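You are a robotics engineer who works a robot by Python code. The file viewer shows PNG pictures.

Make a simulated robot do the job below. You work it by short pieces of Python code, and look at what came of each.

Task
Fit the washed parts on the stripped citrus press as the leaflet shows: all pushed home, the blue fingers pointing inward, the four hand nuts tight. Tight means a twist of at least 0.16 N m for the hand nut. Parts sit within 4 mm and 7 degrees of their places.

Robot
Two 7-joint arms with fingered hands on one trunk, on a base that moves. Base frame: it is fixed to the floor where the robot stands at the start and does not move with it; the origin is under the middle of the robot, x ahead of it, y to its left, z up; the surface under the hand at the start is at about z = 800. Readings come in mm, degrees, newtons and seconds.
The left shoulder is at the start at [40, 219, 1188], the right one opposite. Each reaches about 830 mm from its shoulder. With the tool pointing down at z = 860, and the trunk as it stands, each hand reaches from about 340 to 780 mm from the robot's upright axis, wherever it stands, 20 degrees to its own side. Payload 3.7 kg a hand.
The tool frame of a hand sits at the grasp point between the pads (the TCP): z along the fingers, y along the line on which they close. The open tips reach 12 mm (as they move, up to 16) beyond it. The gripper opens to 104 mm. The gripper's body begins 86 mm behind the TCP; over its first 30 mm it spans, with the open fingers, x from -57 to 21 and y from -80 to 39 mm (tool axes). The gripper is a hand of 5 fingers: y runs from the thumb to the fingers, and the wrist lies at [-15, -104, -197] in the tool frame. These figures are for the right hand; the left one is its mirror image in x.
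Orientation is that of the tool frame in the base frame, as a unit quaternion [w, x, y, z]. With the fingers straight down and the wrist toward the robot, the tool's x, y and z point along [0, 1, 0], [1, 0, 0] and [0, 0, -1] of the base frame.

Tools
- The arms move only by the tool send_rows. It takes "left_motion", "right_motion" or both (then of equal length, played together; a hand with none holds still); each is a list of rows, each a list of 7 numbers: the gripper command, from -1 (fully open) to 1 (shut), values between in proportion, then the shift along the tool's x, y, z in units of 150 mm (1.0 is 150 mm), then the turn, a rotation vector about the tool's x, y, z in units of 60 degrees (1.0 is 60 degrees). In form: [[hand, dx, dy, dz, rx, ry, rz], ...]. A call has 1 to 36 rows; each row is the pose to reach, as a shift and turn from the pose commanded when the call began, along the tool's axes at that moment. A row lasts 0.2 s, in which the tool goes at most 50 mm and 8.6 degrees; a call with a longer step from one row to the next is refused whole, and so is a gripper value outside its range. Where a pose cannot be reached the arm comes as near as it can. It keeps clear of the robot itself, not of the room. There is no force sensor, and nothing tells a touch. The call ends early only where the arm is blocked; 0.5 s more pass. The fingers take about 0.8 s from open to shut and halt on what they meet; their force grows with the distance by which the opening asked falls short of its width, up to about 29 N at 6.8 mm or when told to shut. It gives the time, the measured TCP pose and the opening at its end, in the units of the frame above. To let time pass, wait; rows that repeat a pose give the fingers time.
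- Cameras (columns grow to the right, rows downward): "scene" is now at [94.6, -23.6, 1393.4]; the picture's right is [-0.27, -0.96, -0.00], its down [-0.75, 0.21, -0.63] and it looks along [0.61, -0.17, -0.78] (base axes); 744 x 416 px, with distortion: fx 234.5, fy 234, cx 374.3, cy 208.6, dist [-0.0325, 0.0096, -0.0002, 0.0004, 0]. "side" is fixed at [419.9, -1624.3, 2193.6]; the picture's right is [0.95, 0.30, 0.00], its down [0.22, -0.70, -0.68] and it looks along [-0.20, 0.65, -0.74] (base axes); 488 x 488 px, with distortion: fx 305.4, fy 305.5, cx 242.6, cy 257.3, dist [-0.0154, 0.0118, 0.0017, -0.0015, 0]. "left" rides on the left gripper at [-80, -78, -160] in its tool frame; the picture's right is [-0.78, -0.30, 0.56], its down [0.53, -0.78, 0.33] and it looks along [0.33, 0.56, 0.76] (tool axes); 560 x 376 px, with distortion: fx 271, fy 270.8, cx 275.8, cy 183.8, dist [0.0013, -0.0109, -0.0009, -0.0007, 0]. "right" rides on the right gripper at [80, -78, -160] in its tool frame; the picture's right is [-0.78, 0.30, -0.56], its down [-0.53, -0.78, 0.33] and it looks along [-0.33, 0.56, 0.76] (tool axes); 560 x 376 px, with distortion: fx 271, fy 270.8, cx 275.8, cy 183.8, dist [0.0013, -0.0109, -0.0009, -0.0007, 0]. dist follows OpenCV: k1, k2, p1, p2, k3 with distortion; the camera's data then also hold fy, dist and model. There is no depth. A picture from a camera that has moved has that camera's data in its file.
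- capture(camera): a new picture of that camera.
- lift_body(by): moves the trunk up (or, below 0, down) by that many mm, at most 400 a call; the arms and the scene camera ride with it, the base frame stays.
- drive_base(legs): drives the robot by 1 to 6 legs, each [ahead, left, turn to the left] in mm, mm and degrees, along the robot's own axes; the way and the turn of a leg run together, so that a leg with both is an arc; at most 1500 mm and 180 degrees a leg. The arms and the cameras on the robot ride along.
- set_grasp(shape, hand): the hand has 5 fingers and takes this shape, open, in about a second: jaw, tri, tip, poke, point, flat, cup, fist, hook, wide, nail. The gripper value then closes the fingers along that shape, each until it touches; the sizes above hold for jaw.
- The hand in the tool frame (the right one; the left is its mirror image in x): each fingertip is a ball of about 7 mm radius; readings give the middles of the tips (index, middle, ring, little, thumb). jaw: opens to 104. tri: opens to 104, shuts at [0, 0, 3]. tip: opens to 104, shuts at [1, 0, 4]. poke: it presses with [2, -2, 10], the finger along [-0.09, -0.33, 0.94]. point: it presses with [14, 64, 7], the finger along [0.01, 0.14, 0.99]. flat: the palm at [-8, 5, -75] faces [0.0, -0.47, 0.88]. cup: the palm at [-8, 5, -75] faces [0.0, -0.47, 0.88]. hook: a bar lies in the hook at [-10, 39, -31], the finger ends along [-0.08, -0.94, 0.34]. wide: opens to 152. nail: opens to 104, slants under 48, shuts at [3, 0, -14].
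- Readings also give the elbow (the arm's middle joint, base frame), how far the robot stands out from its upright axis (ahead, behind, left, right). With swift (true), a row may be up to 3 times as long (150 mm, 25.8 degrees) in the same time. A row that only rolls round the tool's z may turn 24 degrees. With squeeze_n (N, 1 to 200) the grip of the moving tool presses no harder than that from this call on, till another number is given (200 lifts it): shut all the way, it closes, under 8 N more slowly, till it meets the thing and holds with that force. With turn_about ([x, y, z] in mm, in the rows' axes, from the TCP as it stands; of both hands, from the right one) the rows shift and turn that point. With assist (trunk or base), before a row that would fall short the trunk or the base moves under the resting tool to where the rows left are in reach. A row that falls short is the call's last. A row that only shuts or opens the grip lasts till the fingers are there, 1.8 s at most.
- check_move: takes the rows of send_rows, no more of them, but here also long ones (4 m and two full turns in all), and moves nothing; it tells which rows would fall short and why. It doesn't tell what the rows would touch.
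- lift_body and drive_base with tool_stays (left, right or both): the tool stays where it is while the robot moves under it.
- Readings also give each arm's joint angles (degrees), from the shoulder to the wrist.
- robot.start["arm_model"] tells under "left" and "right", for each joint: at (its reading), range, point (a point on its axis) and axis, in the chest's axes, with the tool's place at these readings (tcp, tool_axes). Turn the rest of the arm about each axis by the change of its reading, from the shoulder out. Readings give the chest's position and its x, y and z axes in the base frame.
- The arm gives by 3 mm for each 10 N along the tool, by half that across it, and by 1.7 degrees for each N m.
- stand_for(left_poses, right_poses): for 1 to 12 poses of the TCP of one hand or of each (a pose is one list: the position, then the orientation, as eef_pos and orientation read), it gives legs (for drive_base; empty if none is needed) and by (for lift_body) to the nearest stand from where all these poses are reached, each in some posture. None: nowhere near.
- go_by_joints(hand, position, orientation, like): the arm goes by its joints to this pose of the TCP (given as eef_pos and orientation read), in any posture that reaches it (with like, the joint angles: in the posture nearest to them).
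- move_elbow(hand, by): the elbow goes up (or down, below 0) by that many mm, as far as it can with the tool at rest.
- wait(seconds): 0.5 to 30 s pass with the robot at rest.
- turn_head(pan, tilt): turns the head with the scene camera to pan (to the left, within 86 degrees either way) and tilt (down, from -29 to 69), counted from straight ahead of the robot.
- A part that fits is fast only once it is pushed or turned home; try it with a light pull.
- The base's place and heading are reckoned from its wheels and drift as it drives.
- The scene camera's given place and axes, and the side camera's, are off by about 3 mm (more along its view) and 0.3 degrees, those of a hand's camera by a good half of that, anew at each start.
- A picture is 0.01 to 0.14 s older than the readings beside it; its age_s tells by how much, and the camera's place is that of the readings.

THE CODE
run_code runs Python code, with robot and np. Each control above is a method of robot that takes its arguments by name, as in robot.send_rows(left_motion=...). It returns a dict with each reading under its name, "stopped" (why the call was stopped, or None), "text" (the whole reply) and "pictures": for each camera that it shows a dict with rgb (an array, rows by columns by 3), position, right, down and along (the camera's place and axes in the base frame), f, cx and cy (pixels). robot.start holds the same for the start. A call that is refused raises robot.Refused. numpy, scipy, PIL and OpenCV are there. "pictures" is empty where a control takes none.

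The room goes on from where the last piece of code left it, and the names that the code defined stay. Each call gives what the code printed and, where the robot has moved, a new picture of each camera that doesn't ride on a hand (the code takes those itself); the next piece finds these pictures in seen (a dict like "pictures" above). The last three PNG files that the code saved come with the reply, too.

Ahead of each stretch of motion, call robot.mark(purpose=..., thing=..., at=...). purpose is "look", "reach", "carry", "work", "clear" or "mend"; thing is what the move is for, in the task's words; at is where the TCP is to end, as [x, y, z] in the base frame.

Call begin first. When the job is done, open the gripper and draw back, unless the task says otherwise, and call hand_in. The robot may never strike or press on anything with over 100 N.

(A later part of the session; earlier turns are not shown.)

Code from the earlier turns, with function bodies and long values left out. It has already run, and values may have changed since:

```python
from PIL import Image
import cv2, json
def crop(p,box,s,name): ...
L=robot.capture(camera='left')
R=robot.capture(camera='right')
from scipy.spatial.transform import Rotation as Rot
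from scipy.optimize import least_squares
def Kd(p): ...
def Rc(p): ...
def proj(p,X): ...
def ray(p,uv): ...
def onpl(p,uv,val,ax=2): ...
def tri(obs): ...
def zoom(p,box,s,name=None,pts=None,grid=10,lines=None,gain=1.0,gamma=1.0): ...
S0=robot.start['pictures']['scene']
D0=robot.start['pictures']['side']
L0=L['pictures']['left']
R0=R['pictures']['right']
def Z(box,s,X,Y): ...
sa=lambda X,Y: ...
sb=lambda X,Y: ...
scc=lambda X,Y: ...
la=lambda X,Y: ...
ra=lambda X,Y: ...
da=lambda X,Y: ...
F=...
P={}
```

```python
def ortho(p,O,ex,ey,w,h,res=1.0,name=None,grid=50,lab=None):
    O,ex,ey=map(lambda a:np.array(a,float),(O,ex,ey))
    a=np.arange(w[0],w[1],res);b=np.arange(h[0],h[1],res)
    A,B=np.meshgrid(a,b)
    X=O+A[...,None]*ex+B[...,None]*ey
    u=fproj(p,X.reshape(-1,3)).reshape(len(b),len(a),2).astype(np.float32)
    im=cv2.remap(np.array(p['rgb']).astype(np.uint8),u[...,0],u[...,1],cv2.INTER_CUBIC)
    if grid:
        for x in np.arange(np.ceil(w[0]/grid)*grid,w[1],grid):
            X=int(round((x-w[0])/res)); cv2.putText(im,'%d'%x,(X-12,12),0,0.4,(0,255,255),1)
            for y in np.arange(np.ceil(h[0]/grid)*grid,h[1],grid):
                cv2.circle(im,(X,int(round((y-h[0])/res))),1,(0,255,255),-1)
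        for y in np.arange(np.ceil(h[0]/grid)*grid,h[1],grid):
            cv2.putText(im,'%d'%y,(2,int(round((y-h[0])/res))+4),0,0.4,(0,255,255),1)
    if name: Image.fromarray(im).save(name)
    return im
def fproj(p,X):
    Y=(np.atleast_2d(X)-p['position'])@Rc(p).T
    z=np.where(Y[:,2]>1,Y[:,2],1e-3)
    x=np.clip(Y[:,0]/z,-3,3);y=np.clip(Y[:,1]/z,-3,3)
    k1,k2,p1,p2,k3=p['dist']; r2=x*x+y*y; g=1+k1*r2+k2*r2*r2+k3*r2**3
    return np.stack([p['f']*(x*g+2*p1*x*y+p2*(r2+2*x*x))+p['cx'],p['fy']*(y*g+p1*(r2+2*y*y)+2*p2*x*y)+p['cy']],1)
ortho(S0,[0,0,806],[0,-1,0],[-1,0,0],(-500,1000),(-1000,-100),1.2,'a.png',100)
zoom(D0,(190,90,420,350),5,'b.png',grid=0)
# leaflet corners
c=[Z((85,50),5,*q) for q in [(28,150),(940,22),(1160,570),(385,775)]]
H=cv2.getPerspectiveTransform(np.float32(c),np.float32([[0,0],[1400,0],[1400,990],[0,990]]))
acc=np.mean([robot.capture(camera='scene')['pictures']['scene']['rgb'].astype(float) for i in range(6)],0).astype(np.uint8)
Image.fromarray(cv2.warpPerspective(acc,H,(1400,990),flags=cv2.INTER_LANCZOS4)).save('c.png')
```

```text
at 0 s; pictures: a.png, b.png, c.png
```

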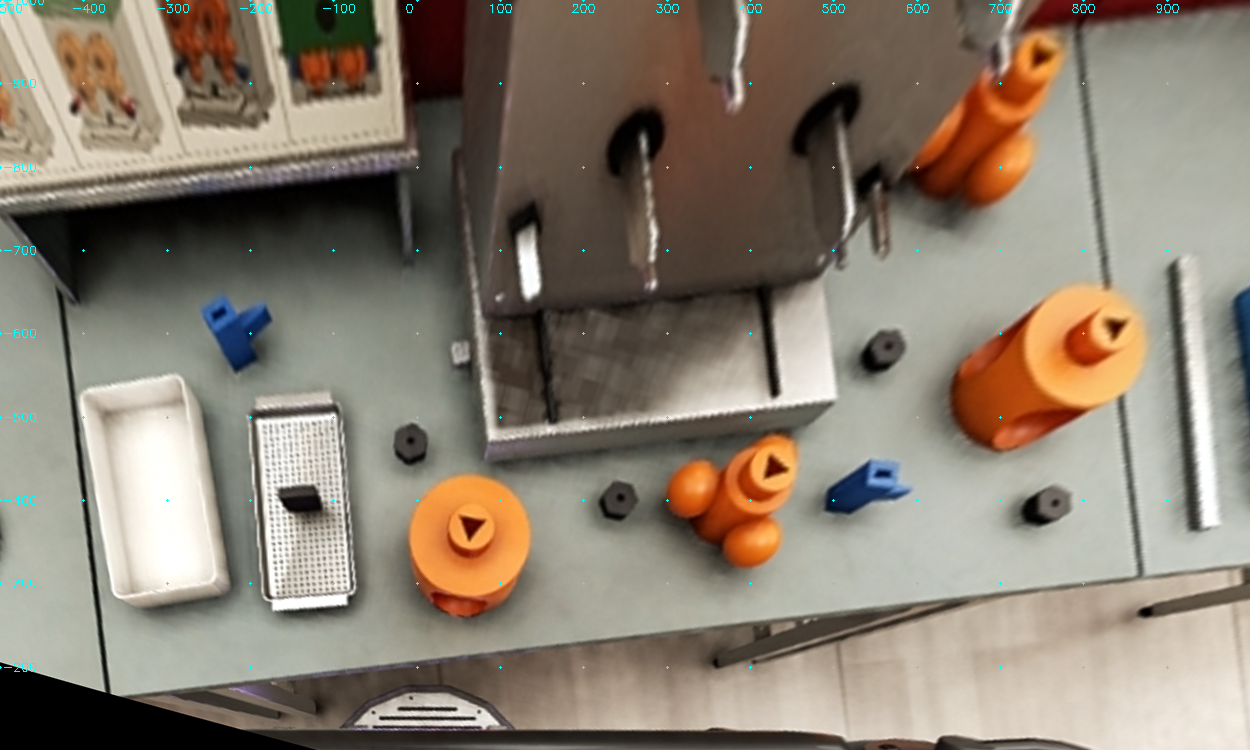

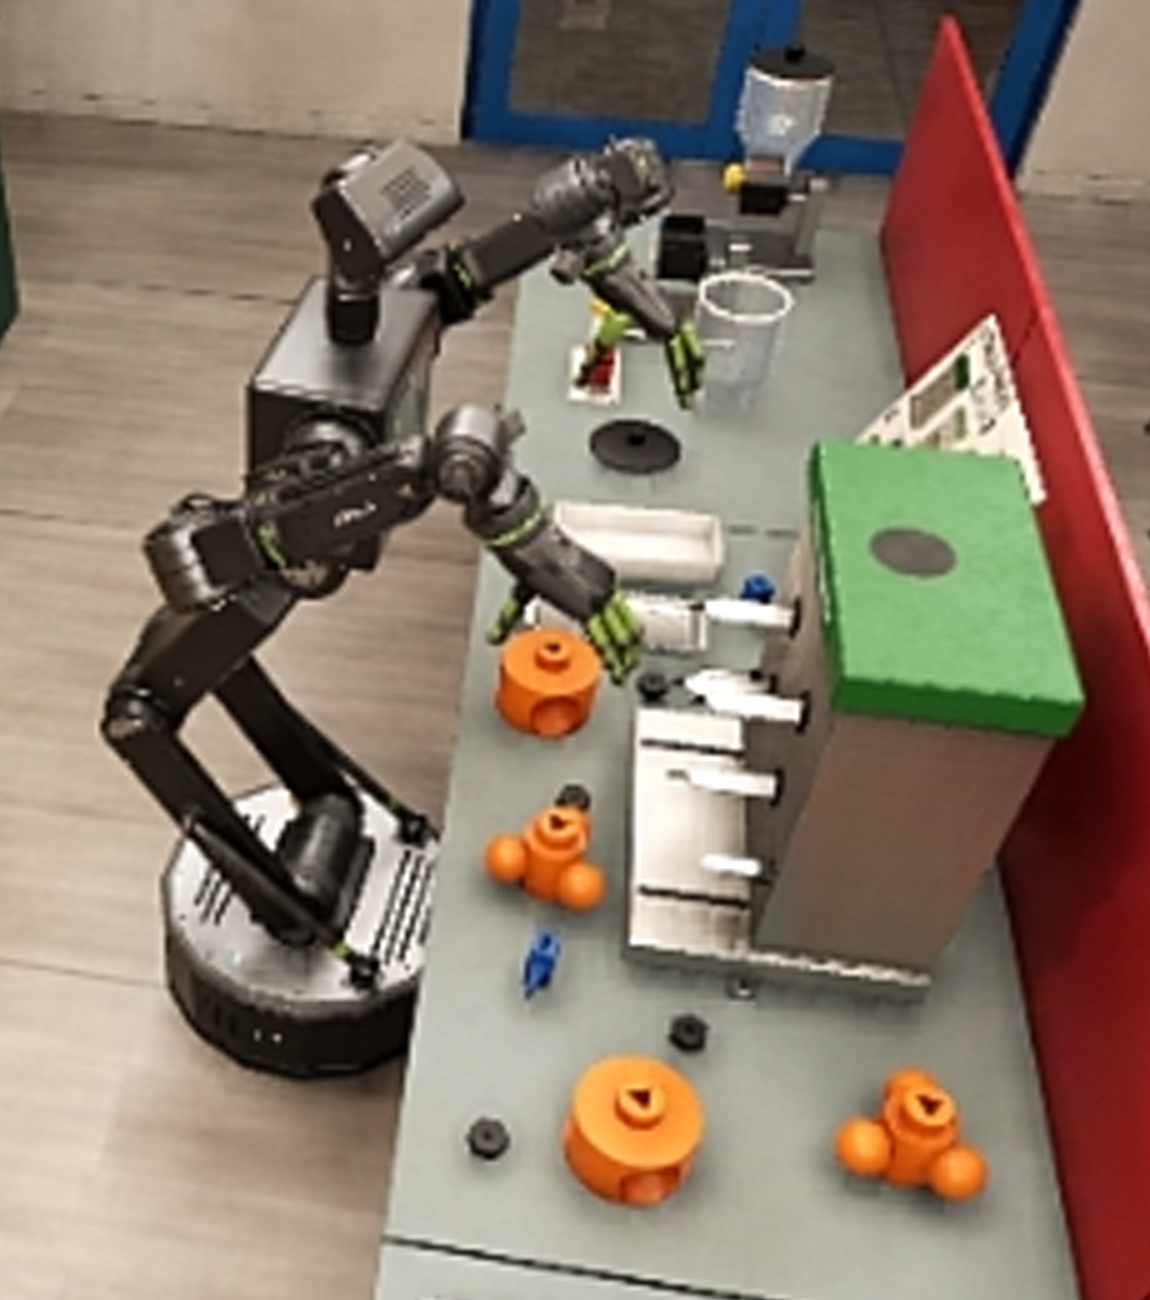

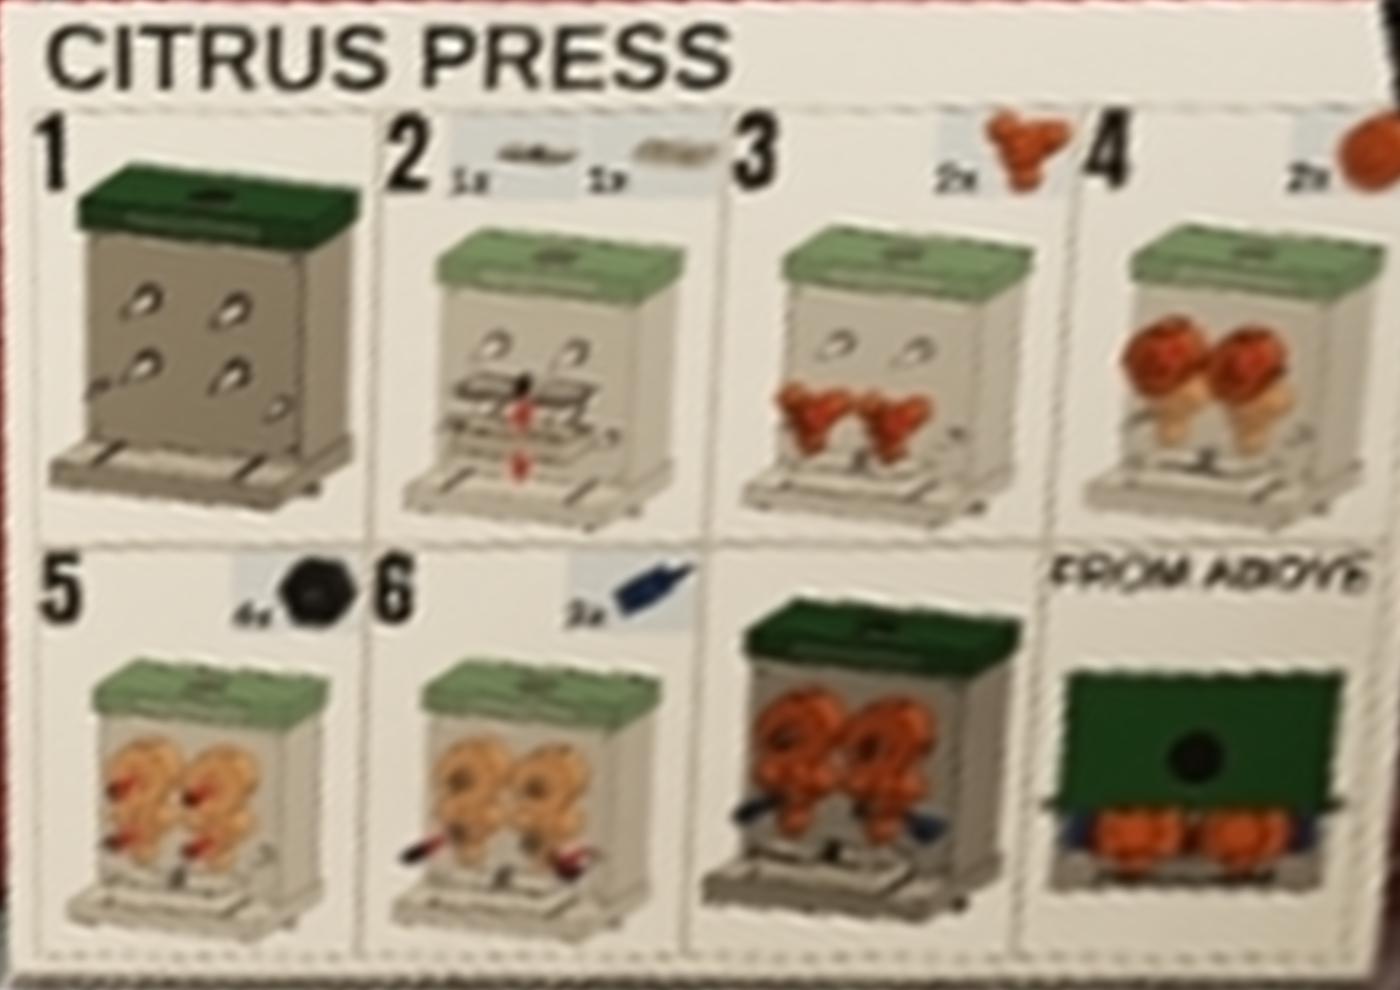

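```python
AM=robot.start['arm_model']
def rv(v): return Rot.from_rotvec(np.radians(v)).as_matrix()
def q2R(q): return Rot.from_quat([q[1],q[2],q[3],q[0]]).as_matrix()
def R2q(R):
    q=Rot.from_matrix(R).as_quat(); return [float(q[3]),float(q[0]),float(q[1]),float(q[2])]
def rodr(a,t):
    c,s=np.cos(t),np.sin(t);x,y,z=a;C=1-c
    return np.array([[c+x*x*C,x*y*C-z*s,x*z*C+y*s],[y*x*C+z*s,c+y*y*C,y*z*C-x*s],[z*x*C-y*s,z*y*C+x*s,c+z*z*C]])
ARM={}
for h in('left','right'):
    m=AM[h];ax=np.array(m['axis']);ax/=np.linalg.norm(ax,axis=1)[:,None]
    ARM[h]=dict(at=np.array(m['at']),rng=np.array(m['range']),pt=np.array(m['point']),ax=ax,tcp=np.array(m['tcp']),R=Rot.from_matrix(np.array(m['tool_axes']).T).as_matrix())
def fk(h,q):
    m=ARM[h];R=np.eye(3);t=np.zeros(3);pts=np.zeros((7,3));axs=np.zeros((7,3))
    d=np.radians(q-m['at'])
    for i in range(7):
        pts[i]=R@m['pt'][i]+t;axs[i]=R@m['ax'][i]
        Ri=rodr(m['ax'][i],d[i]); t=t+R@(m['pt'][i]-Ri@m['pt'][i]); R=R@Ri
    return R@m['tcp']+t,R@m['R'],pts,axs
def logR(R):
    v=np.array([R[2,1]-R[1,2],R[0,2]-R[2,0],R[1,0]-R[0,1]])/2; s=np.linalg.norm(v); c=(np.trace(R)-1)/2
    if s<1e-6 and c<0: return Rot.from_matrix(R).as_rotvec()
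    return v*(np.arctan2(s,c)/s) if s>1e-9 else v
def ik(h,p,R,q0,it=60,mar=3,pull=0.0):
    m=ARM[h];q=np.array(q0,float);lo=m['rng'][:,0]+mar;hi=m['rng'][:,1]-mar
    for k in range(it):
        P_,R_,pts,axs=fk(h,q)
        e=np.r_[p-P_,200*logR(R@R_.T)]
        if np.linalg.norm(e)<0.2 and (pull==0 or k>6): break
        J=np.vstack([np.cross(axs,P_-pts).T,200*axs.T])
        n=np.linalg.norm(e)
        if n>80: e=e*80/n
        free=np.ones(7)
        for _ in range(3):
            Jf=J*free
            Ji=Jf.T@np.linalg.inv(Jf@Jf.T+100*np.eye(6))
            dq=np.degrees(Ji@e)
            if pull and k<6:
                x=(q-(lo+hi)/2)/((hi-lo)/2); g=-pull*x**5*free
                dq+=(np.eye(7)-Ji@Jf)@g
            bad=((q+dq>hi)&(dq>0)&(q>=hi-1e-6))|((q+dq<lo)&(dq<0)&(q<=lo+1e-6))
            if not (bad&(free>0)).any(): break
            free[bad]=0
        q=np.clip(q+dq,lo,hi)
    P_,R_,pts,axs=fk(h,q)
    return q,np.linalg.norm(np.r_[p-P_,200*logR(R@R_.T)])
for h in ARM:
    print(h,[np.array(x).round(2) for x in fk(h,np.zeros(7))])
r=robot.check_move(left_motion=[[-1,1,0,1.5,0,0,0]])
print(r)
r=robot.stand_for(right_poses=[[805,-633,890,0,.707,.707,0]])
print(r)
```

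```text
left [array([   4.2,  205. , -830.2]), array([[ 0. ,  0.8, -0.6],
       [ 1. , -0. , -0. ],
       [-0. , -0.6, -0.8]]), array([[  38.8,  153.3,    0.3],
       [  38.8,  221.8,    0.2],
       [  38.9,  221.6,  -95. ],
       [  59.1,  221.1, -317. ],
       [  39.2,  220.9, -410.7],
       [  39.4,  220.5, -609.9],
       [  39.4,  220.4, -664.8]]), array([[ 0., -1.,  0.],
       [ 1., -0.,  0.],
       [-0.,  0.,  1.],
       [-0., -1.,  0.],
       [-0.,  0.,  1.],
       [-0., -1.,  0.],
       [-0.,  0.,  1.]])]
right [array([   4.2, -203.5, -829.3]), array([[-0. ,  0.8, -0.6],
       [ 1. , -0. , -0. ],
       [-0. , -0.6, -0.8]]), array([[  38.8, -147.9,    1. ],
       [  38.8, -216.5,    1.1],
       [  38.9, -216.7,  -94. ],
       [  59.1, -217.2, -316.1],
       [  39.2, -217.5, -409.8],
       [  39.4, -217.9, -608.8],
       [  39.4, -218.1, -663.9]]), array([[ 0., -1.,  0.],
       [-1., -0., -0.],
       [ 0., -0., -1.],
       [ 0., -1.,  0.],
       [ 0., -0., -1.],
       [ 0., -1.,  0.],
       [ 0., -0., -1.]])]
{'stopped': None, 'text': 'every row is in reach\nleft fingertips at the last pose, as now bent (base frame): [[416.0, 107.0, 1048.0], [417.0, 124.0, 1047.0], [418.0, 141.0, 1051.0], [415.0, 156.0, 1070.0], [299.0, 113.0, 1049.0]]', 'every row is in reach': '', 'left fingertips at the last pose, as now bent (base frame)': [[416.0, 107.0, 1048.0], [417.0, 124.0, 1047.0], [418.0, 141.0, 1051.0], [415.0, 156.0, 1070.0], [299.0, 113.0, 1049.0]], 'pictures': {}}
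{'stopped': None, 'text': 'legs: [[225.0, -225.0, 0.0]]\nby: 0.0', 'legs': [[225.0, -225.0, 0.0]], 'by': 0.0, 'pictures': {}}
at 0 s; pictures: scene, side
```

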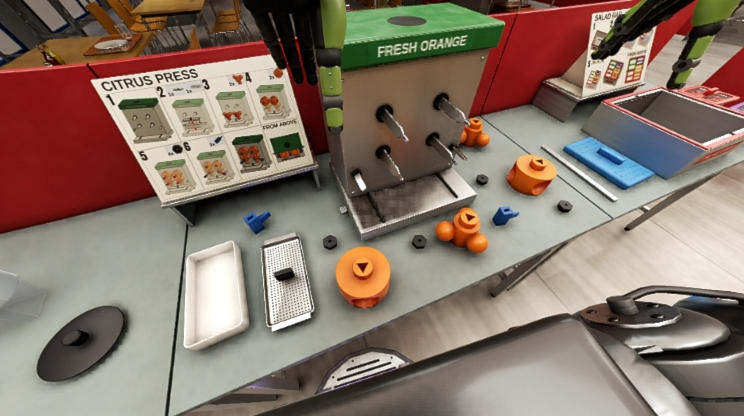

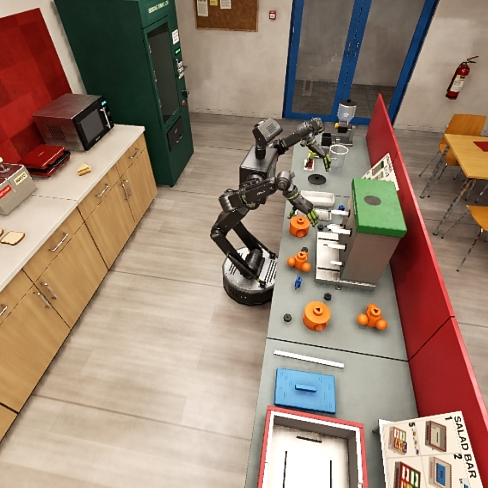

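```python
S0['name']='scene';D0['name']='side';L0['name']='left';R0['name']='right'
CAL={k:np.zeros(6) for k in('scene','side','left','right')}
def corr(p,c):
    q=dict(p);R=Rc(p); U,_,Vt=np.linalg.svd(R);R=U@Vt
    q['position']=p['position']+R.T@c[:3]
    R2=rv(c[3:]).T@R
    q['right'],q['down'],q['along']=R2
    return q
def cc(p): return corr(p,CAL[p['name']])
names=['x0','y0','yaw','s','zl','zu','Lt','ct','bu','bw','bz','ru','rw','rz','sw','sz','pw','pz','pl']
m0=dict(x0=598,y0=-257,yaw=7,s=77,zl=1002,zu=1112,Lt=118,ct=3,bu=135,bw=197,bz=847,ru=120,rw=124,rz=855,sw=168,sz=880,pw=160,pz=952,pl=68)
def M2B(m,P):
    P=np.array(P,float);return P@rv([0,0,m['yaw']]).T+[m['x0'],m['y0'],0]
def mpts(m):
    return {'ULtip':[-m['Lt'],m['s'],m['zu']],'URtip':[-m['Lt'],-m['s'],m['zu']],'LLtip':[-m['Lt'],m['s'],m['zl']],'LRtip':[-m['Lt'],-m['s'],m['zl']],
    'ULcol':[-m['ct'],m['s'],m['zu']],'URcol':[-m['ct'],-m['s'],m['zu']],'LLcol':[-m['ct'],m['s'],m['zl']],'LRcol':[-m['ct'],-m['s'],m['zl']],
    'baseFL':[-m['bu'],m['bw'],m['bz']],'baseFR':[-m['bu'],-m['bw'],m['bz']],'railL':[-m['ru'],m['rw'],m['rz']],'railR':[-m['ru'],-m['rw'],m['rz']],
    'scrL':[-0.5,m['sw'],m['sz']],'scrR':[-0.5,-m['sw'],m['sz']],'pegL':[-m['pl'],m['pw'],m['pz']],'pegR':[-m['pl'],-m['pw'],m['pz']]}
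free=['nutA','nutB','nutC','nutD','rot1','rot2','drum2','fin2','fin1']
def unpack(x):
    m=dict(zip(names,x[:len(names)]));i=len(names)
    cal={k:x[i+6*j:i+6*j+6] for j,k in enumerate(CAL)};i+=24
    fp={k:x[i+3*j:i+3*j+3] for j,k in enumerate(free)}
    return m,cal,fp
SIG={'scene':[2,2,4,.25,.25,.25],'side':[2,2,4,.25,.25,.25],'left':[1.2,1.2,2.2,.17,.17,.17],'right':[1.2,1.2,2.2,.17,.17,.17]}
def res(x):
    m,cal,fp=unpack(x);mp={k:M2B(m,v) for k,v in mpts(m).items()};mp.update(fp);r=[]
    cams={id(p):corr(p,cal[p['name']]) for p in(S0,D0,L0,R0)}
    for k,X in mp.items():
        w=1/0.8 if k[:3] in('peg','rai') else 1/0.4
        for p,uv in F[k]: r+=list(w*(fproj(cams[id(p)],X)[0]-uv))
    for k in cal: r+=list(cal[k]/SIG[k])
    zs=[fp[k][2] for k in free]
    r+=[(zs[0]-zs[1])/.3,(zs[1]-zs[2])/.3,(zs[2]-zs[3])/.3,(zs[4]-zs[5])/.3,(zs[7]-zs[8])/.3]
    return np.array(r)
x=np.r_[[m0[k] for k in names],np.zeros(24),np.concatenate([P[k] for k in free])]
o=least_squares(res,x,loss='soft_l1');m,cal,fp=unpack(o.x)
print({k:round(float(v),1) for k,v in m.items()});print({k:v.round(2).tolist() for k,v in cal.items()});print(fp);print(np.sqrt((o.fun**2).mean()))
CAL.update(cal)
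zoom(L0,(215,200,480,376),5,'a.png')
zoom(D0,(285,180,355,240),14,'b.png',grid=10)
zoom(S0,(175,230,320,355),8,'c.png',gamma=2.0)
```

```text
{'x0': 601.7, 'y0': -257.0, 'yaw': 7.0, 's': 77.9, 'zl': 999.4, 'zu': 1111.9, 'Lt': 119.9, 'ct': 4.0, 'bu': 134.2, 'bw': 196.8, 'bz': 845.8, 'ru': 125.8, 'rw': 125.0, 'rz': 853.1, 'sw': 173.1, 'sz': 872.0, 'pw': 161.4, 'pz': 950.6, 'pl': 70.7}
{'scene': [-2.01, -0.44, -6.01, -0.11, -0.14, -0.17], 'side': [0.3, 0.01, 2.03, 0.02, 0.02, -0.07], 'left': [-0.53, -0.33, -0.04, 0.08, -0.04, -0.11], 'right': [0.17, 2.27, 2.05, -0.09, -0.08, 0.12]}
{'nutA': array([461. ,  12.3, 820.5]), 'nutB': array([ 394.7, -235.3,  820.5]), 'nutC': array([ 574.5, -551.2,  820.4]), 'nutD': array([ 390.7, -748.4,  820.4]), 'rot1': array([ 384.6, -363.6,  898.8]), 'rot2': array([ 804. , -632.5,  898.8]), 'drum2': array([ 528.7, -708.8,  899.5]), 'fin2': array([ 401.6, -509.9,  860.7]), 'fin1': array([574.6, 219.8, 860.7])}
0.5266532860185371
at 0 s; pictures: a.png, b.png, c.png
```

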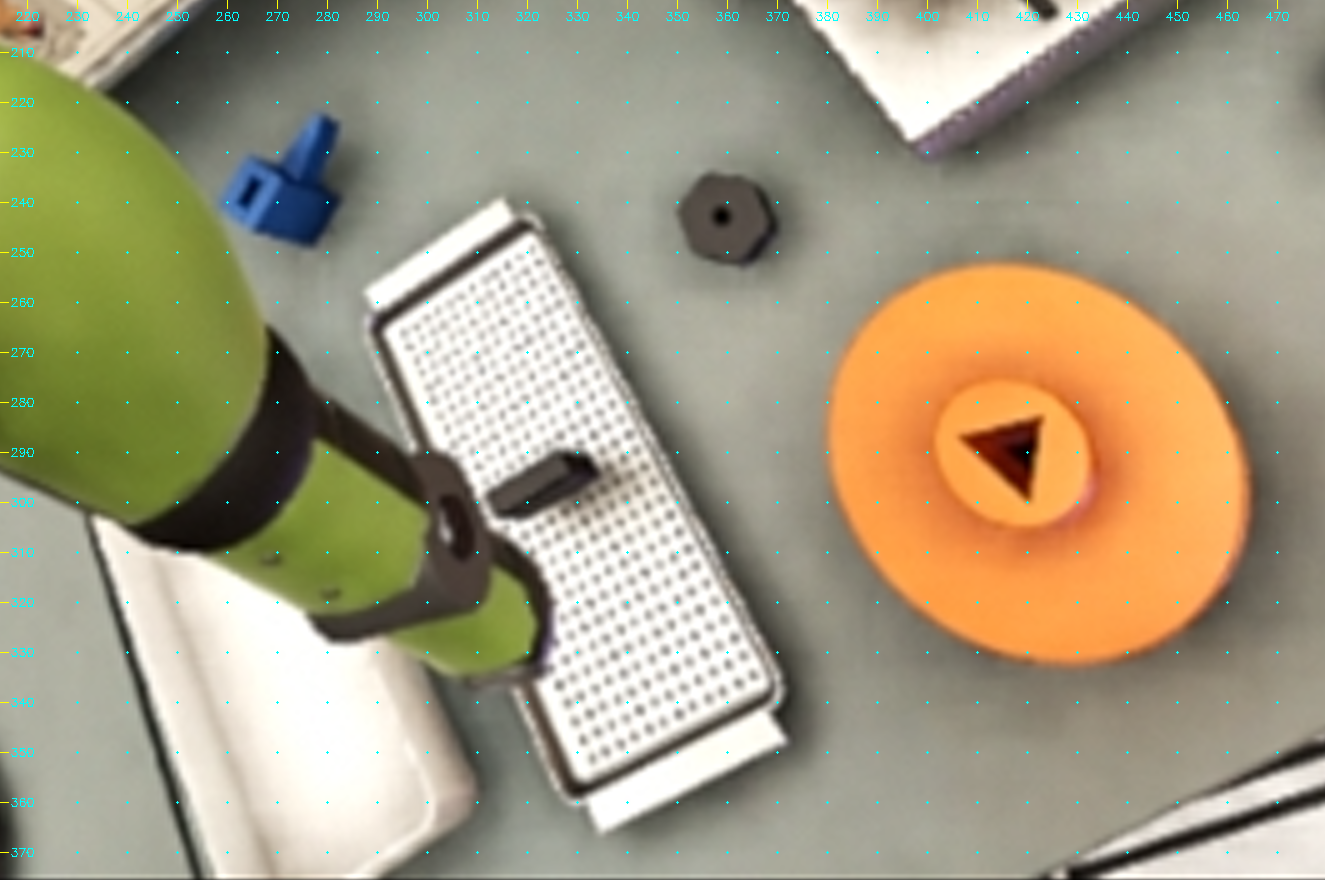

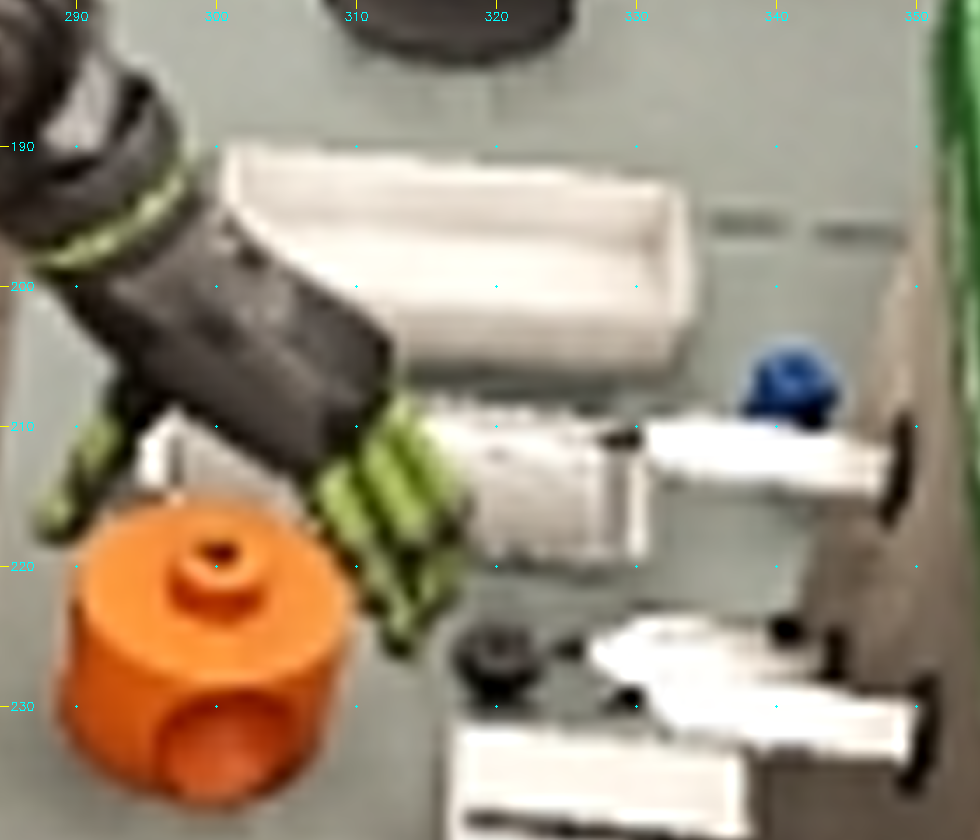

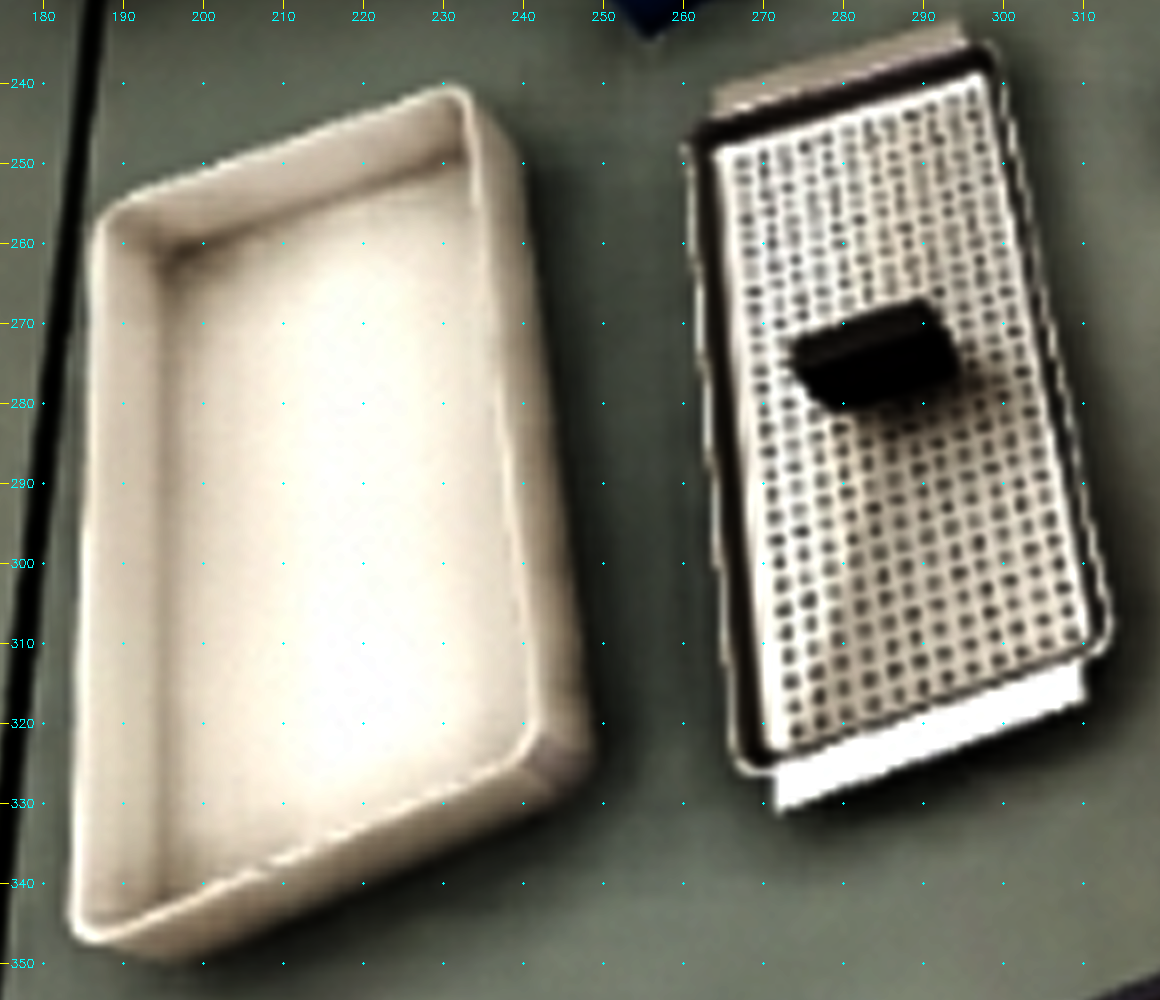

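```python
S,D,Lc,Rr=cc(S0),cc(D0),cc(L0),cc(R0)
s3=lambda X,Y:(S,Z((175,230),8,X,Y)); d3=lambda X,Y:(D,Z((285,180),14,X,Y)); l3=lambda X,Y:(Lc,Z((215,200),5,X,Y))
for k,o in {'trayFR':[s3(472,80),d3(695,325)],'trayFL':[s3(92,210),d3(692,185)],'trayNL':[s3(68,950),d3(222,143)],'trayNR':[s3(542,758),l3(445,812)],
 'tabFL':[s3(715,90),l3(363,294)],'tabFR':[s3(959,20),l3(502,198),d3(648,558)],'tabNL':[s3(776,815),l3(599,835)],'tabNR':[s3(1086,699),l3(789,740)],
 'knobR':[s3(927,305),l3(571,456)],'knobL':[s3(790,347),l3(490,503)],'drum1':[(S,Z((170,195),5,961,355)),l3(1010,451),d3(217,549)]}.items():
    print(k,*tri(o))
a=ortho(S,[0,0,845],[0,-1,0],[-1,0,0],(-400,-30),(-560,-230),0.5,None,50)
b=ortho(Lc,[0,0,819],[0,-1,0],[-1,0,0],(-300,70),(-560,-230),0.5,None,50)
Image.fromarray(np.hstack([a,b])).save('a.png')
```

```text
trayFR [522.1 269.4 841.1] [-0.  -0.  -0.1  0.1]
trayFL [506.3 393.3 836.5] [-0.2 -0.2 -0.5  0.5]
trayNL [264.2 340.6 852.6] [ 0.   0.1  0.2 -0.1]
trayNR [287.3 232.7 834.9] [-0. -0.  0. -0.]
tabFL [509.4 194.2 823.2] [-0.5 -0.2  0.5 -0. ]
tabFR [521.3 107.9 815.4] [ 0.  -0.  -0.   0.  -0.   0.1]
tabNL [260.6 175.2 818.4] [-0.3 -0.1  0.3 -0. ]
tabNR [269.   85.7 815.7] [ 0.5  0.2 -0.5  0. ]
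knobR [394.2 117.5 839.5] [ 0.7  0.3 -0.7  0. ]
knobL [390.3 160.4 841.9] [ 0.4  0.2 -0.4  0. ]
drum1 [324.2 -54.7 901. ] [ 0.3 -0.  -0.2  0.1  0.2  0.2]
at 0 s; pictures: a.png
```

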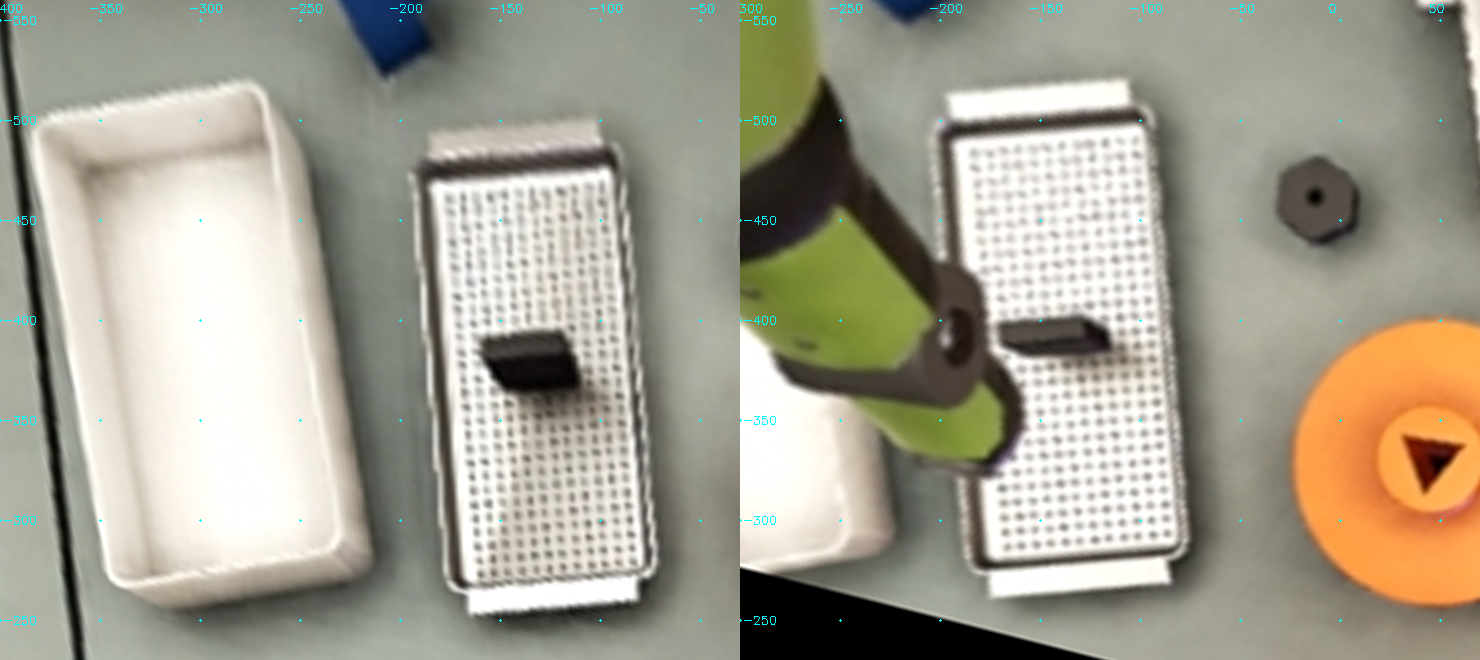

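```python
ST=dict(robot.start)
def upd(r):
    for k,v in r.items():
        if k not in('pictures',): ST[k]=v
    return r
def pose(h): return np.array(ST[h+'_eef_pos'],float),q2R(ST[h+'_orientation'])
CMD={h:pose(h) for h in('left','right')}
GRIP={'left':-1.,'right':-1.}
DOWN=np.array([[0,1,0],[1,0,0],[0,0,-1.]]).T
def Rdown(yaw): return rv([0,0,yaw])@DOWN
def Rfwd(yaw,roll=0): # z along heading yaw, y up, then rolled about tool z
    return rv([0,0,yaw])@np.array([[0,1,0],[0,0,1],[1,0,0.]]).T@rv([0,0,roll])
def torows(h,poses,grips,base=None):
    p0,R0_=base or CMD[h];rows=[];prev=np.zeros(3)
    for (p,R),g in zip(poses,grips):
        v=Rot.from_matrix(R0_.T@R).as_rotvec();n=np.linalg.norm(v)
        if n>1e-6:
            v2=v*(n-2*np.pi)/n
            if np.linalg.norm(v2-prev)<np.linalg.norm(v-prev): v=v2
        prev=v
        rows.append([float(np.clip(g,-1,1))]+[float(a) for a in R0_.T@(np.array(p)-p0)/150]+[float(a) for a in np.degrees(v)/60])
    return rows
def chk(h,poses,stand=None,dz=0,show=True):
    if stand is not None:
        x,y,a=ST['robot x, y, heading'];T=rv([0,0,a-stand[2]])
        poses=[(T@(np.array(p)-[stand[0],stand[1],dz])+[x,y,0],T@R) for p,R in poses]
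    try: r=robot.check_move(**{h+'_motion':torows(h,poses,[GRIP[h]]*len(poses))});t=r['text']
    except robot.Refused as e: t='REFUSED '+str(e)
    t=' | '.join(l for l in t.split('\n') if 'fingertips' not in l)
    if show: print(t)
    return t
mb=lambda u,v,z:M2B(m,[u,v,z])
def B2M(P): return (np.array(P,float)-[m['x0'],m['y0'],0])@rv([0,0,m['yaw']])
def stand(d,v,a=0): p=mb(-d,v,0);return (p[0],p[1],m['yaw']+a)
# triangle directions
def tridir(p,pts,z):
    X=np.array([onpl(p,u,z) for u in pts]);c=X.mean(0);d=X-c
    return c.round(1),np.degrees(np.arctan2(d[:,1],d[:,0])).round(1),np.linalg.norm(d,axis=1).round(1)
print('rot1',tridir(Rr,[ra(*q)[1] for q in[(368,853),(308,906),(392,917)]],899))
print('rot2',tridir(Rr,[ra(*q)[1] for q in[(1143,549),(1132,580),(1164,573)]],899))
print('drum2',tridir(Rr,[ra(*q)[1] for q in[(1106,945),(1110,988),(1141,966)]],899))
print('drum1',tridir(Lc,[l3(*q)[1] for q in[(957,436),(1044,414),(1029,504)]],899))
for yaw,px in((99,(400,248)),(-81,(382,364))):
    print('tray',yaw); chk('left',[([380,100,1150],Rdown(yaw/2)),([*px,950],Rdown(yaw)),([*px,828],Rdown(yaw))])
for d in(620,660):
  for yaw in(95,-85):
    print('sieve',d,yaw); chk('left',[([300,-100,1100],Rdown(yaw/2)),([392,140,950],Rdown(yaw)),([392,140,828],Rdown(yaw)),([392,140,960],Rdown(yaw)),(mb(-250,100,960),Rdown(yaw/2)),(mb(-250,0,930),Rdown(7)),(mb(-60,0,900),Rdown(7))],stand(d,0))
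for d in(620,660,700):
  for z in(999,1112):
    print('insert',d,z); chk('left',[(mb(-250,200,1000),Rdown(7)),(mb(-225,78,z),Rfwd(7)),(mb(-90,78,z),Rfwd(7))],stand(d,0))
    chk('right',[(mb(-250,-300,1000),Rdown(7)),(mb(-225,-78,z),Rfwd(7)),(mb(-90,-78,z),Rfwd(7))],stand(d,0))
```

```text
rot1 (array([ 384.4, -363.2,  899. ]), array([ 20. , 139.8, -99.7]), array([16.5, 16.6, 16.6]))
rot2 (array([ 803.1, -633. ,  899. ]), array([ 31.8, 160.3, -66.9]), array([14.4, 19.4, 15.4]))
drum2 (array([ 529.4, -709.9,  899. ]), array([ 59.9, 174.8, -62.3]), array([14.7, 14.8, 15.9]))
drum1 (array([324.6, -54.7, 899. ]), array([ 50.7, -69.2, 169.1]), array([16.4, 16.9, 16.7]))
tray 99
every row is in reach
tray -81
every row is in reach
sieve 620 95
every row is in reach
sieve 620 -85
every row is in reach
sieve 660 95
every row is in reach
sieve 660 -85
every row is in reach
insert 620 999
left hand would fall short: row 1, 2, 3 (row 1: joint 4 at its end (1 is at the shoulder); short by 33.0 mm and 0.0 degrees; another posture of the arm reaches the last pose; with assist the robot looks for a place from which the rows are in reach)
right hand would fall short: row 2, 3 (row 2: joint 4 at its end (1 is at the shoulder); short by 213.0 mm and 86.0 degrees; another posture of the arm reaches the last pose; with assist the robot looks for a place from which the rows are in reach)
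insert 620 1112
left hand would fall short: row 1, 2, 3 (row 1: joint 4 at its end (1 is at the shoulder); short by 33.0 mm and 0.0 degrees; another posture of the arm reaches the last pose; with assist the robot looks for a place from which the rows are in reach)
right hand would fall short: row 2, 3 (row 2: joint 4 at its end (1 is at the shoulder); short by 238.0 mm and 86.0 degrees; another posture of the arm reaches the last pose; with assist the robot looks for a place from which the rows are in reach)
insert 660 999
left hand would fall short: row 2, 3 (row 2: joint 4 at its end (1 is at the shoulder); short by 106.0 mm and 78.0 degrees; another posture of the arm reaches the last pose; with assist the robot looks for a place from which the rows are in reach)
right hand would fall short: row 2, 3 (row 2: joint 4 at its end (1 is at the shoulder); short by 184.0 mm and 73.0 degrees; another posture of the arm reaches the last pose; with assist the robot looks for a place from which the rows are in reach)
insert 660 1112
left hand would fall short: row 2, 3 (row 2: joint 4 at its end (1 is at the shoulder); short by 144.0 mm and 78.0 degrees; another posture of the arm reaches the last pose; with assist the robot looks for a place from which the rows are in reach)
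right hand would fall short: row 2, 3 (row 2: joint 4 at its end (1 is at the shoulder); short by 207.0 mm and 75.0 degrees; another posture of the arm reaches the last pose; with assist the robot looks for a place from which the rows are in reach)
insert 700 999
every row is in reach
right hand would fall short: row 2, 3 (row 2: joint 1, 2 at its end (1 is at the shoulder); short by 107.0 mm and 43.0 degrees; another posture of the arm reaches the last pose; with assist the robot looks for a place from which the rows are in reach)
insert 700 1112
left hand would fall short: row 2 (row 2: joint 4 at its end (1 is at the shoulder); short by 101.0 mm and 54.0 degrees; another posture of the arm reaches the last pose; with assist the robot looks for a place from which the rows are in reach)
right hand would fall short: row 2, 3 (row 2: joint 4 at its end (1 is at the shoulder); short by 159.0 mm and 57.0 degrees; another posture of the arm reaches the last pose; with assist the robot looks for a place from which the rows are in reach)
at 0 s; pictures: scene, side
```

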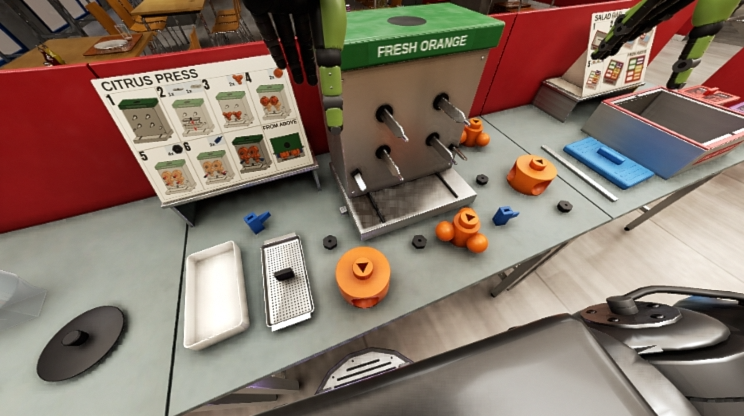

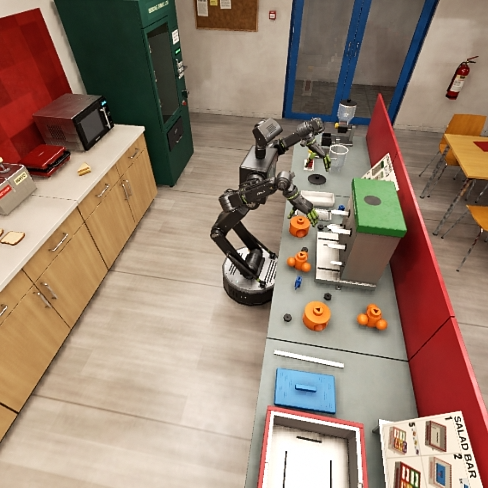

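```python
from scipy.spatial.transform import Slerp
def chest(st=None,dz=0):
    if st is None:
        return np.array(ST['chest position'],float),Rot.from_matrix(np.array(ST['chest axes']).T).as_matrix()
    return np.array([st[0],st[1],ST['chest position'][2]+dz])+rv([0,0,st[2]])@[1,-3.5,0],rv([0,0,st[2]])
def dense(way,step=25,ang=6):
    out=[]
    for (p0,R0_),(p1,R1) in zip(way[:-1],way[1:]):
        p0=np.array(p0,float);p1=np.array(p1,float);v=Rot.from_matrix(R0_.T@R1).as_rotvec()
        n=max(1,int(np.ceil(max(np.linalg.norm(p1-p0)/step,np.degrees(np.linalg.norm(v))/ang))))
        for i in range(1,n+1): out.append((p0+(p1-p0)*i/n,R0_@Rot.from_rotvec(v*i/n).as_matrix(),i==n))
    return out
def sim(h,way,q=None,st=None,dz=0,show=True,pull=1.0):
    cp,cR=chest(st,dz);q=np.array(ST[h+'_joint angles'] if q is None else q,float)
    p,R,_,_=fk(h,q);way=[(cp+cR@p,cR@R)]+list(way);worst=0;mx=0;Q=[]
    for p,R,last in dense(way):
        q2,e=ik(h,cR.T@(p-cp),cR.T@R,q,pull=pull);worst=max(worst,e);mx=max(mx,np.abs(q2-q).max());q=q2;Q.append(q)
        if last and show:
            pts=fk(h,q)[2];print('  ',p.round(0),q.round(0),'elb',(cp+cR@pts[3]).round(0),'err %.1f maxstep %.0f'%(worst,mx));worst=mx=0
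    return q if show else (q,worst,mx,np.array(Q))
B=stand(720,0)
print(B)
for yaw,px in((99,(400,248)),(-81,(382,364))):
    print(yaw)
    q=sim('left',[([400,150,1120],Rdown(yaw/2)),([*px,950],Rdown(yaw)),([*px,828],Rdown(yaw)),([*px,980],Rdown(yaw))])
    q=sim('left',[(mb(-300,100,980),Rdown(7)),(mb(-260,0,900),Rdown(7)),(mb(-120,0,870),Rdown(7)),(mb(-120,0,930),Rdown(7)),(mb(-220,100,980),Rdown(7)),([392,140,950],Rdown(yaw-4)),([392,140,828],Rdown(yaw-4))],q,B)
```

```text
(np.float64(-112.94883905320808), np.float64(-344.3748063990807), np.float64(6.972083518079564))
99
   [ 400.  150. 1120.] [ 125.   32. -102.  120.   92. -107.  131.] elb [ 270.  368. 1348.] err 0.0 maxstep 5
   [400. 248. 950.] [ 122.   26. -140.  113.  101.  -86.  169.] elb [ 294.  344. 1331.] err 0.1 maxstep 18
   [400. 248. 828.] [ 105.   21. -144.  101.   94.  -77.  169.] elb [ 333.  322. 1249.] err 15.1 maxstep 5
   [400. 248. 980.] [ 127.   26. -140.  113.  104.  -87.  166.] elb [ 280.  344. 1353.] err 13.3 maxstep 4
   [ 292. -194.  980.] [ 116.   34. -121.  130.   58.  -69.  105.] elb [ 128.   68. 1300.] err 0.0 maxstep 5
   [ 344. -289.  900.] [  98.   14. -117.  109.   50.  -72.  108.] elb [ 200.  -24. 1224.] err 0.0 maxstep 4
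   [ 483. -272.  870.] [  89.    9. -112.   73.   55.  -57.   82.] elb [ 210.  -53. 1173.] err 0.0 maxstep 7
   [ 483. -272.  930.] [  93.   11. -107.   77.   60.  -63.   78.] elb [ 207.  -42. 1201.] err 0.0 maxstep 2
   [ 371. -184.  980.] [ 101.   36. -105.  113.   57.  -72.   85.] elb [ 142.   78. 1232.] err 0.0 maxstep 7
   [392. 140. 950.] [  93.   46. -103.   74.   62.  -97.  116.] elb [ 109.  117. 1196.] err 0.0 maxstep 6
   [392. 140. 828.] [  79.   41. -104.   65.   58.  -85.  121.] elb [ 122.   99. 1136.] err 0.0 maxstep 3
-81
   [ 400.  150. 1120.] [ 97.  59. -71. 125.  91. -76.  28.] elb [ 216.  481. 1218.] err 0.0 maxstep 9
   [382. 364. 950.] [ 71.  83. -76.  99. 122. -71. -72.] elb [  95.  531. 1174.] err 0.0 maxstep 10
   [382. 364. 828.] [ 58.  77. -82.  92. 122. -57. -85.] elb [ 117.  523. 1143.] err 0.0 maxstep 3
   [382. 364. 980.] [ 71.  83. -71. 100. 122. -75. -69.] elb [  94.  532. 1176.] err 0.0 maxstep 3
   [ 292. -194.  980.] [ 77.  39. -78. 130.  47. -97.  84.] elb [ 128.   92. 1133.] err 0.0 maxstep 14
   [ 344. -289.  900.] [ 72.  20. -88. 109.  36. -91.  88.] elb [ 178.    1. 1095.] err 0.0 maxstep 4
   [ 483. -272.  870.] [ 73.  12. -87.  73.  40. -69.  70.] elb [ 194.  -42. 1098.] err 0.0 maxstep 7
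   [ 483. -272.  930.] [ 78.  13. -84.  77.  44. -75.  68.] elb [ 199.  -36. 1126.] err 0.0 maxstep 2
   [ 371. -184.  980.] [ 81.  37. -81. 113.  49. -86.  75.] elb [ 140.   81. 1148.] err 0.0 maxstep 7
   [392. 140. 950.] [  86.   29.  -73.    5.  106. -105. -119.] elb [ 169.   47. 1175.] err 37.8 maxstep 26
   [392. 140. 828.] [  72.   31.  -52.   14.   91.  -94. -121.] elb [ 150.   58. 1113.] err 124.1 maxstep 8
at 0 s; pictures: none, as the robot has not moved
```

```python
for k,o in {'TL':[(S,c[0]),(D,Z((190,90),5,994,317))],'TR':[(S,c[1]),(D,Z((190,90),5,1044,497))],'BR':[(S,c[2]),(Lc,Z((250,0),4,222,607))]}.items():
    P['lf'+k],r=tri(o);print(k,P['lf'+k],r,B2M(P['lf'+k]))
P['lfBL']=P['lfTL']+P['lfBR']-P['lfTR'];print(P['lfBL'],proj(S,P['lfBL']),c[3])
CAMT={}
for h,p in(('left',L0),('right',R0)):
    tp,tR=pose(h);CAMT[h]=(tR.T@(p['position']-tp),Rc(p)@tR);print(h,CAMT[h][0],CAMT[h][1].round(3).tolist())
def vcam(h,p,R):
    q=dict(L0 if h=='left' else R0);q['position']=np.array(p)+R@CAMT[h][0];q['right'],q['down'],q['along']=CAMT[h][1]@R.T;return q
ims=[]
for p,R in [([480,200,1120],Rdown(10)),([520,230,1090],Rdown(20)),([520,300,1080],Rdown(0)),([540,300,1080],Rdown(-10)@rv([-15,0,0]))]:
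    q=vcam('left',p,R);im=np.array(L0['rgb']).copy()
    u=proj(q,[P['lfTL'],P['lfTR'],P['lfBR'],P['lfBL']]);cv2.polylines(im,[u.astype(np.int32)],True,(0,255,255),2);ims.append(im);print(q['position'],R[:,2])
Image.fromarray(np.vstack([np.hstack(ims[:2]),np.hstack(ims[2:])])).save('a.png')
```

```text
TL [ 785.6  447.9 1183.5] [ 0.   0.   0.  -0.2] [ 268.1  677.4 1183.5]
TR [ 838.8   52.4 1179.9] [ 0.3  0.4  0.5 -1.3] [ 272.8  278.3 1179.9]
BR [686.3   4.4 919.6] [-0.4 -0.2  0.3 -0. ] [115.7 249.2 919.6]
[633.2 400.  923.2] [[173.8 200.9]] [161.6 204.6]
left [ -80.7  -78.3 -158.4] [[-0.775, -0.297, 0.557], [0.535, -0.779, 0.329], [0.336, 0.553, 0.762]]
right [  81.5  -77.5 -159.5] [[-0.776, 0.295, -0.558], [-0.535, -0.777, 0.332], [-0.335, 0.556, 0.761]]
[ 416.9  106.9 1278.4] [ 0.  0. -1.]
[ 474.   127.4 1248.4] [ 0.  0. -1.]
[ 441.7  219.3 1238.4] [ 0.  0. -1.]
[ 411.1  240.8 1212.7] [ 0.3 -0.  -1. ]
at 0 s; pictures: a.png
```

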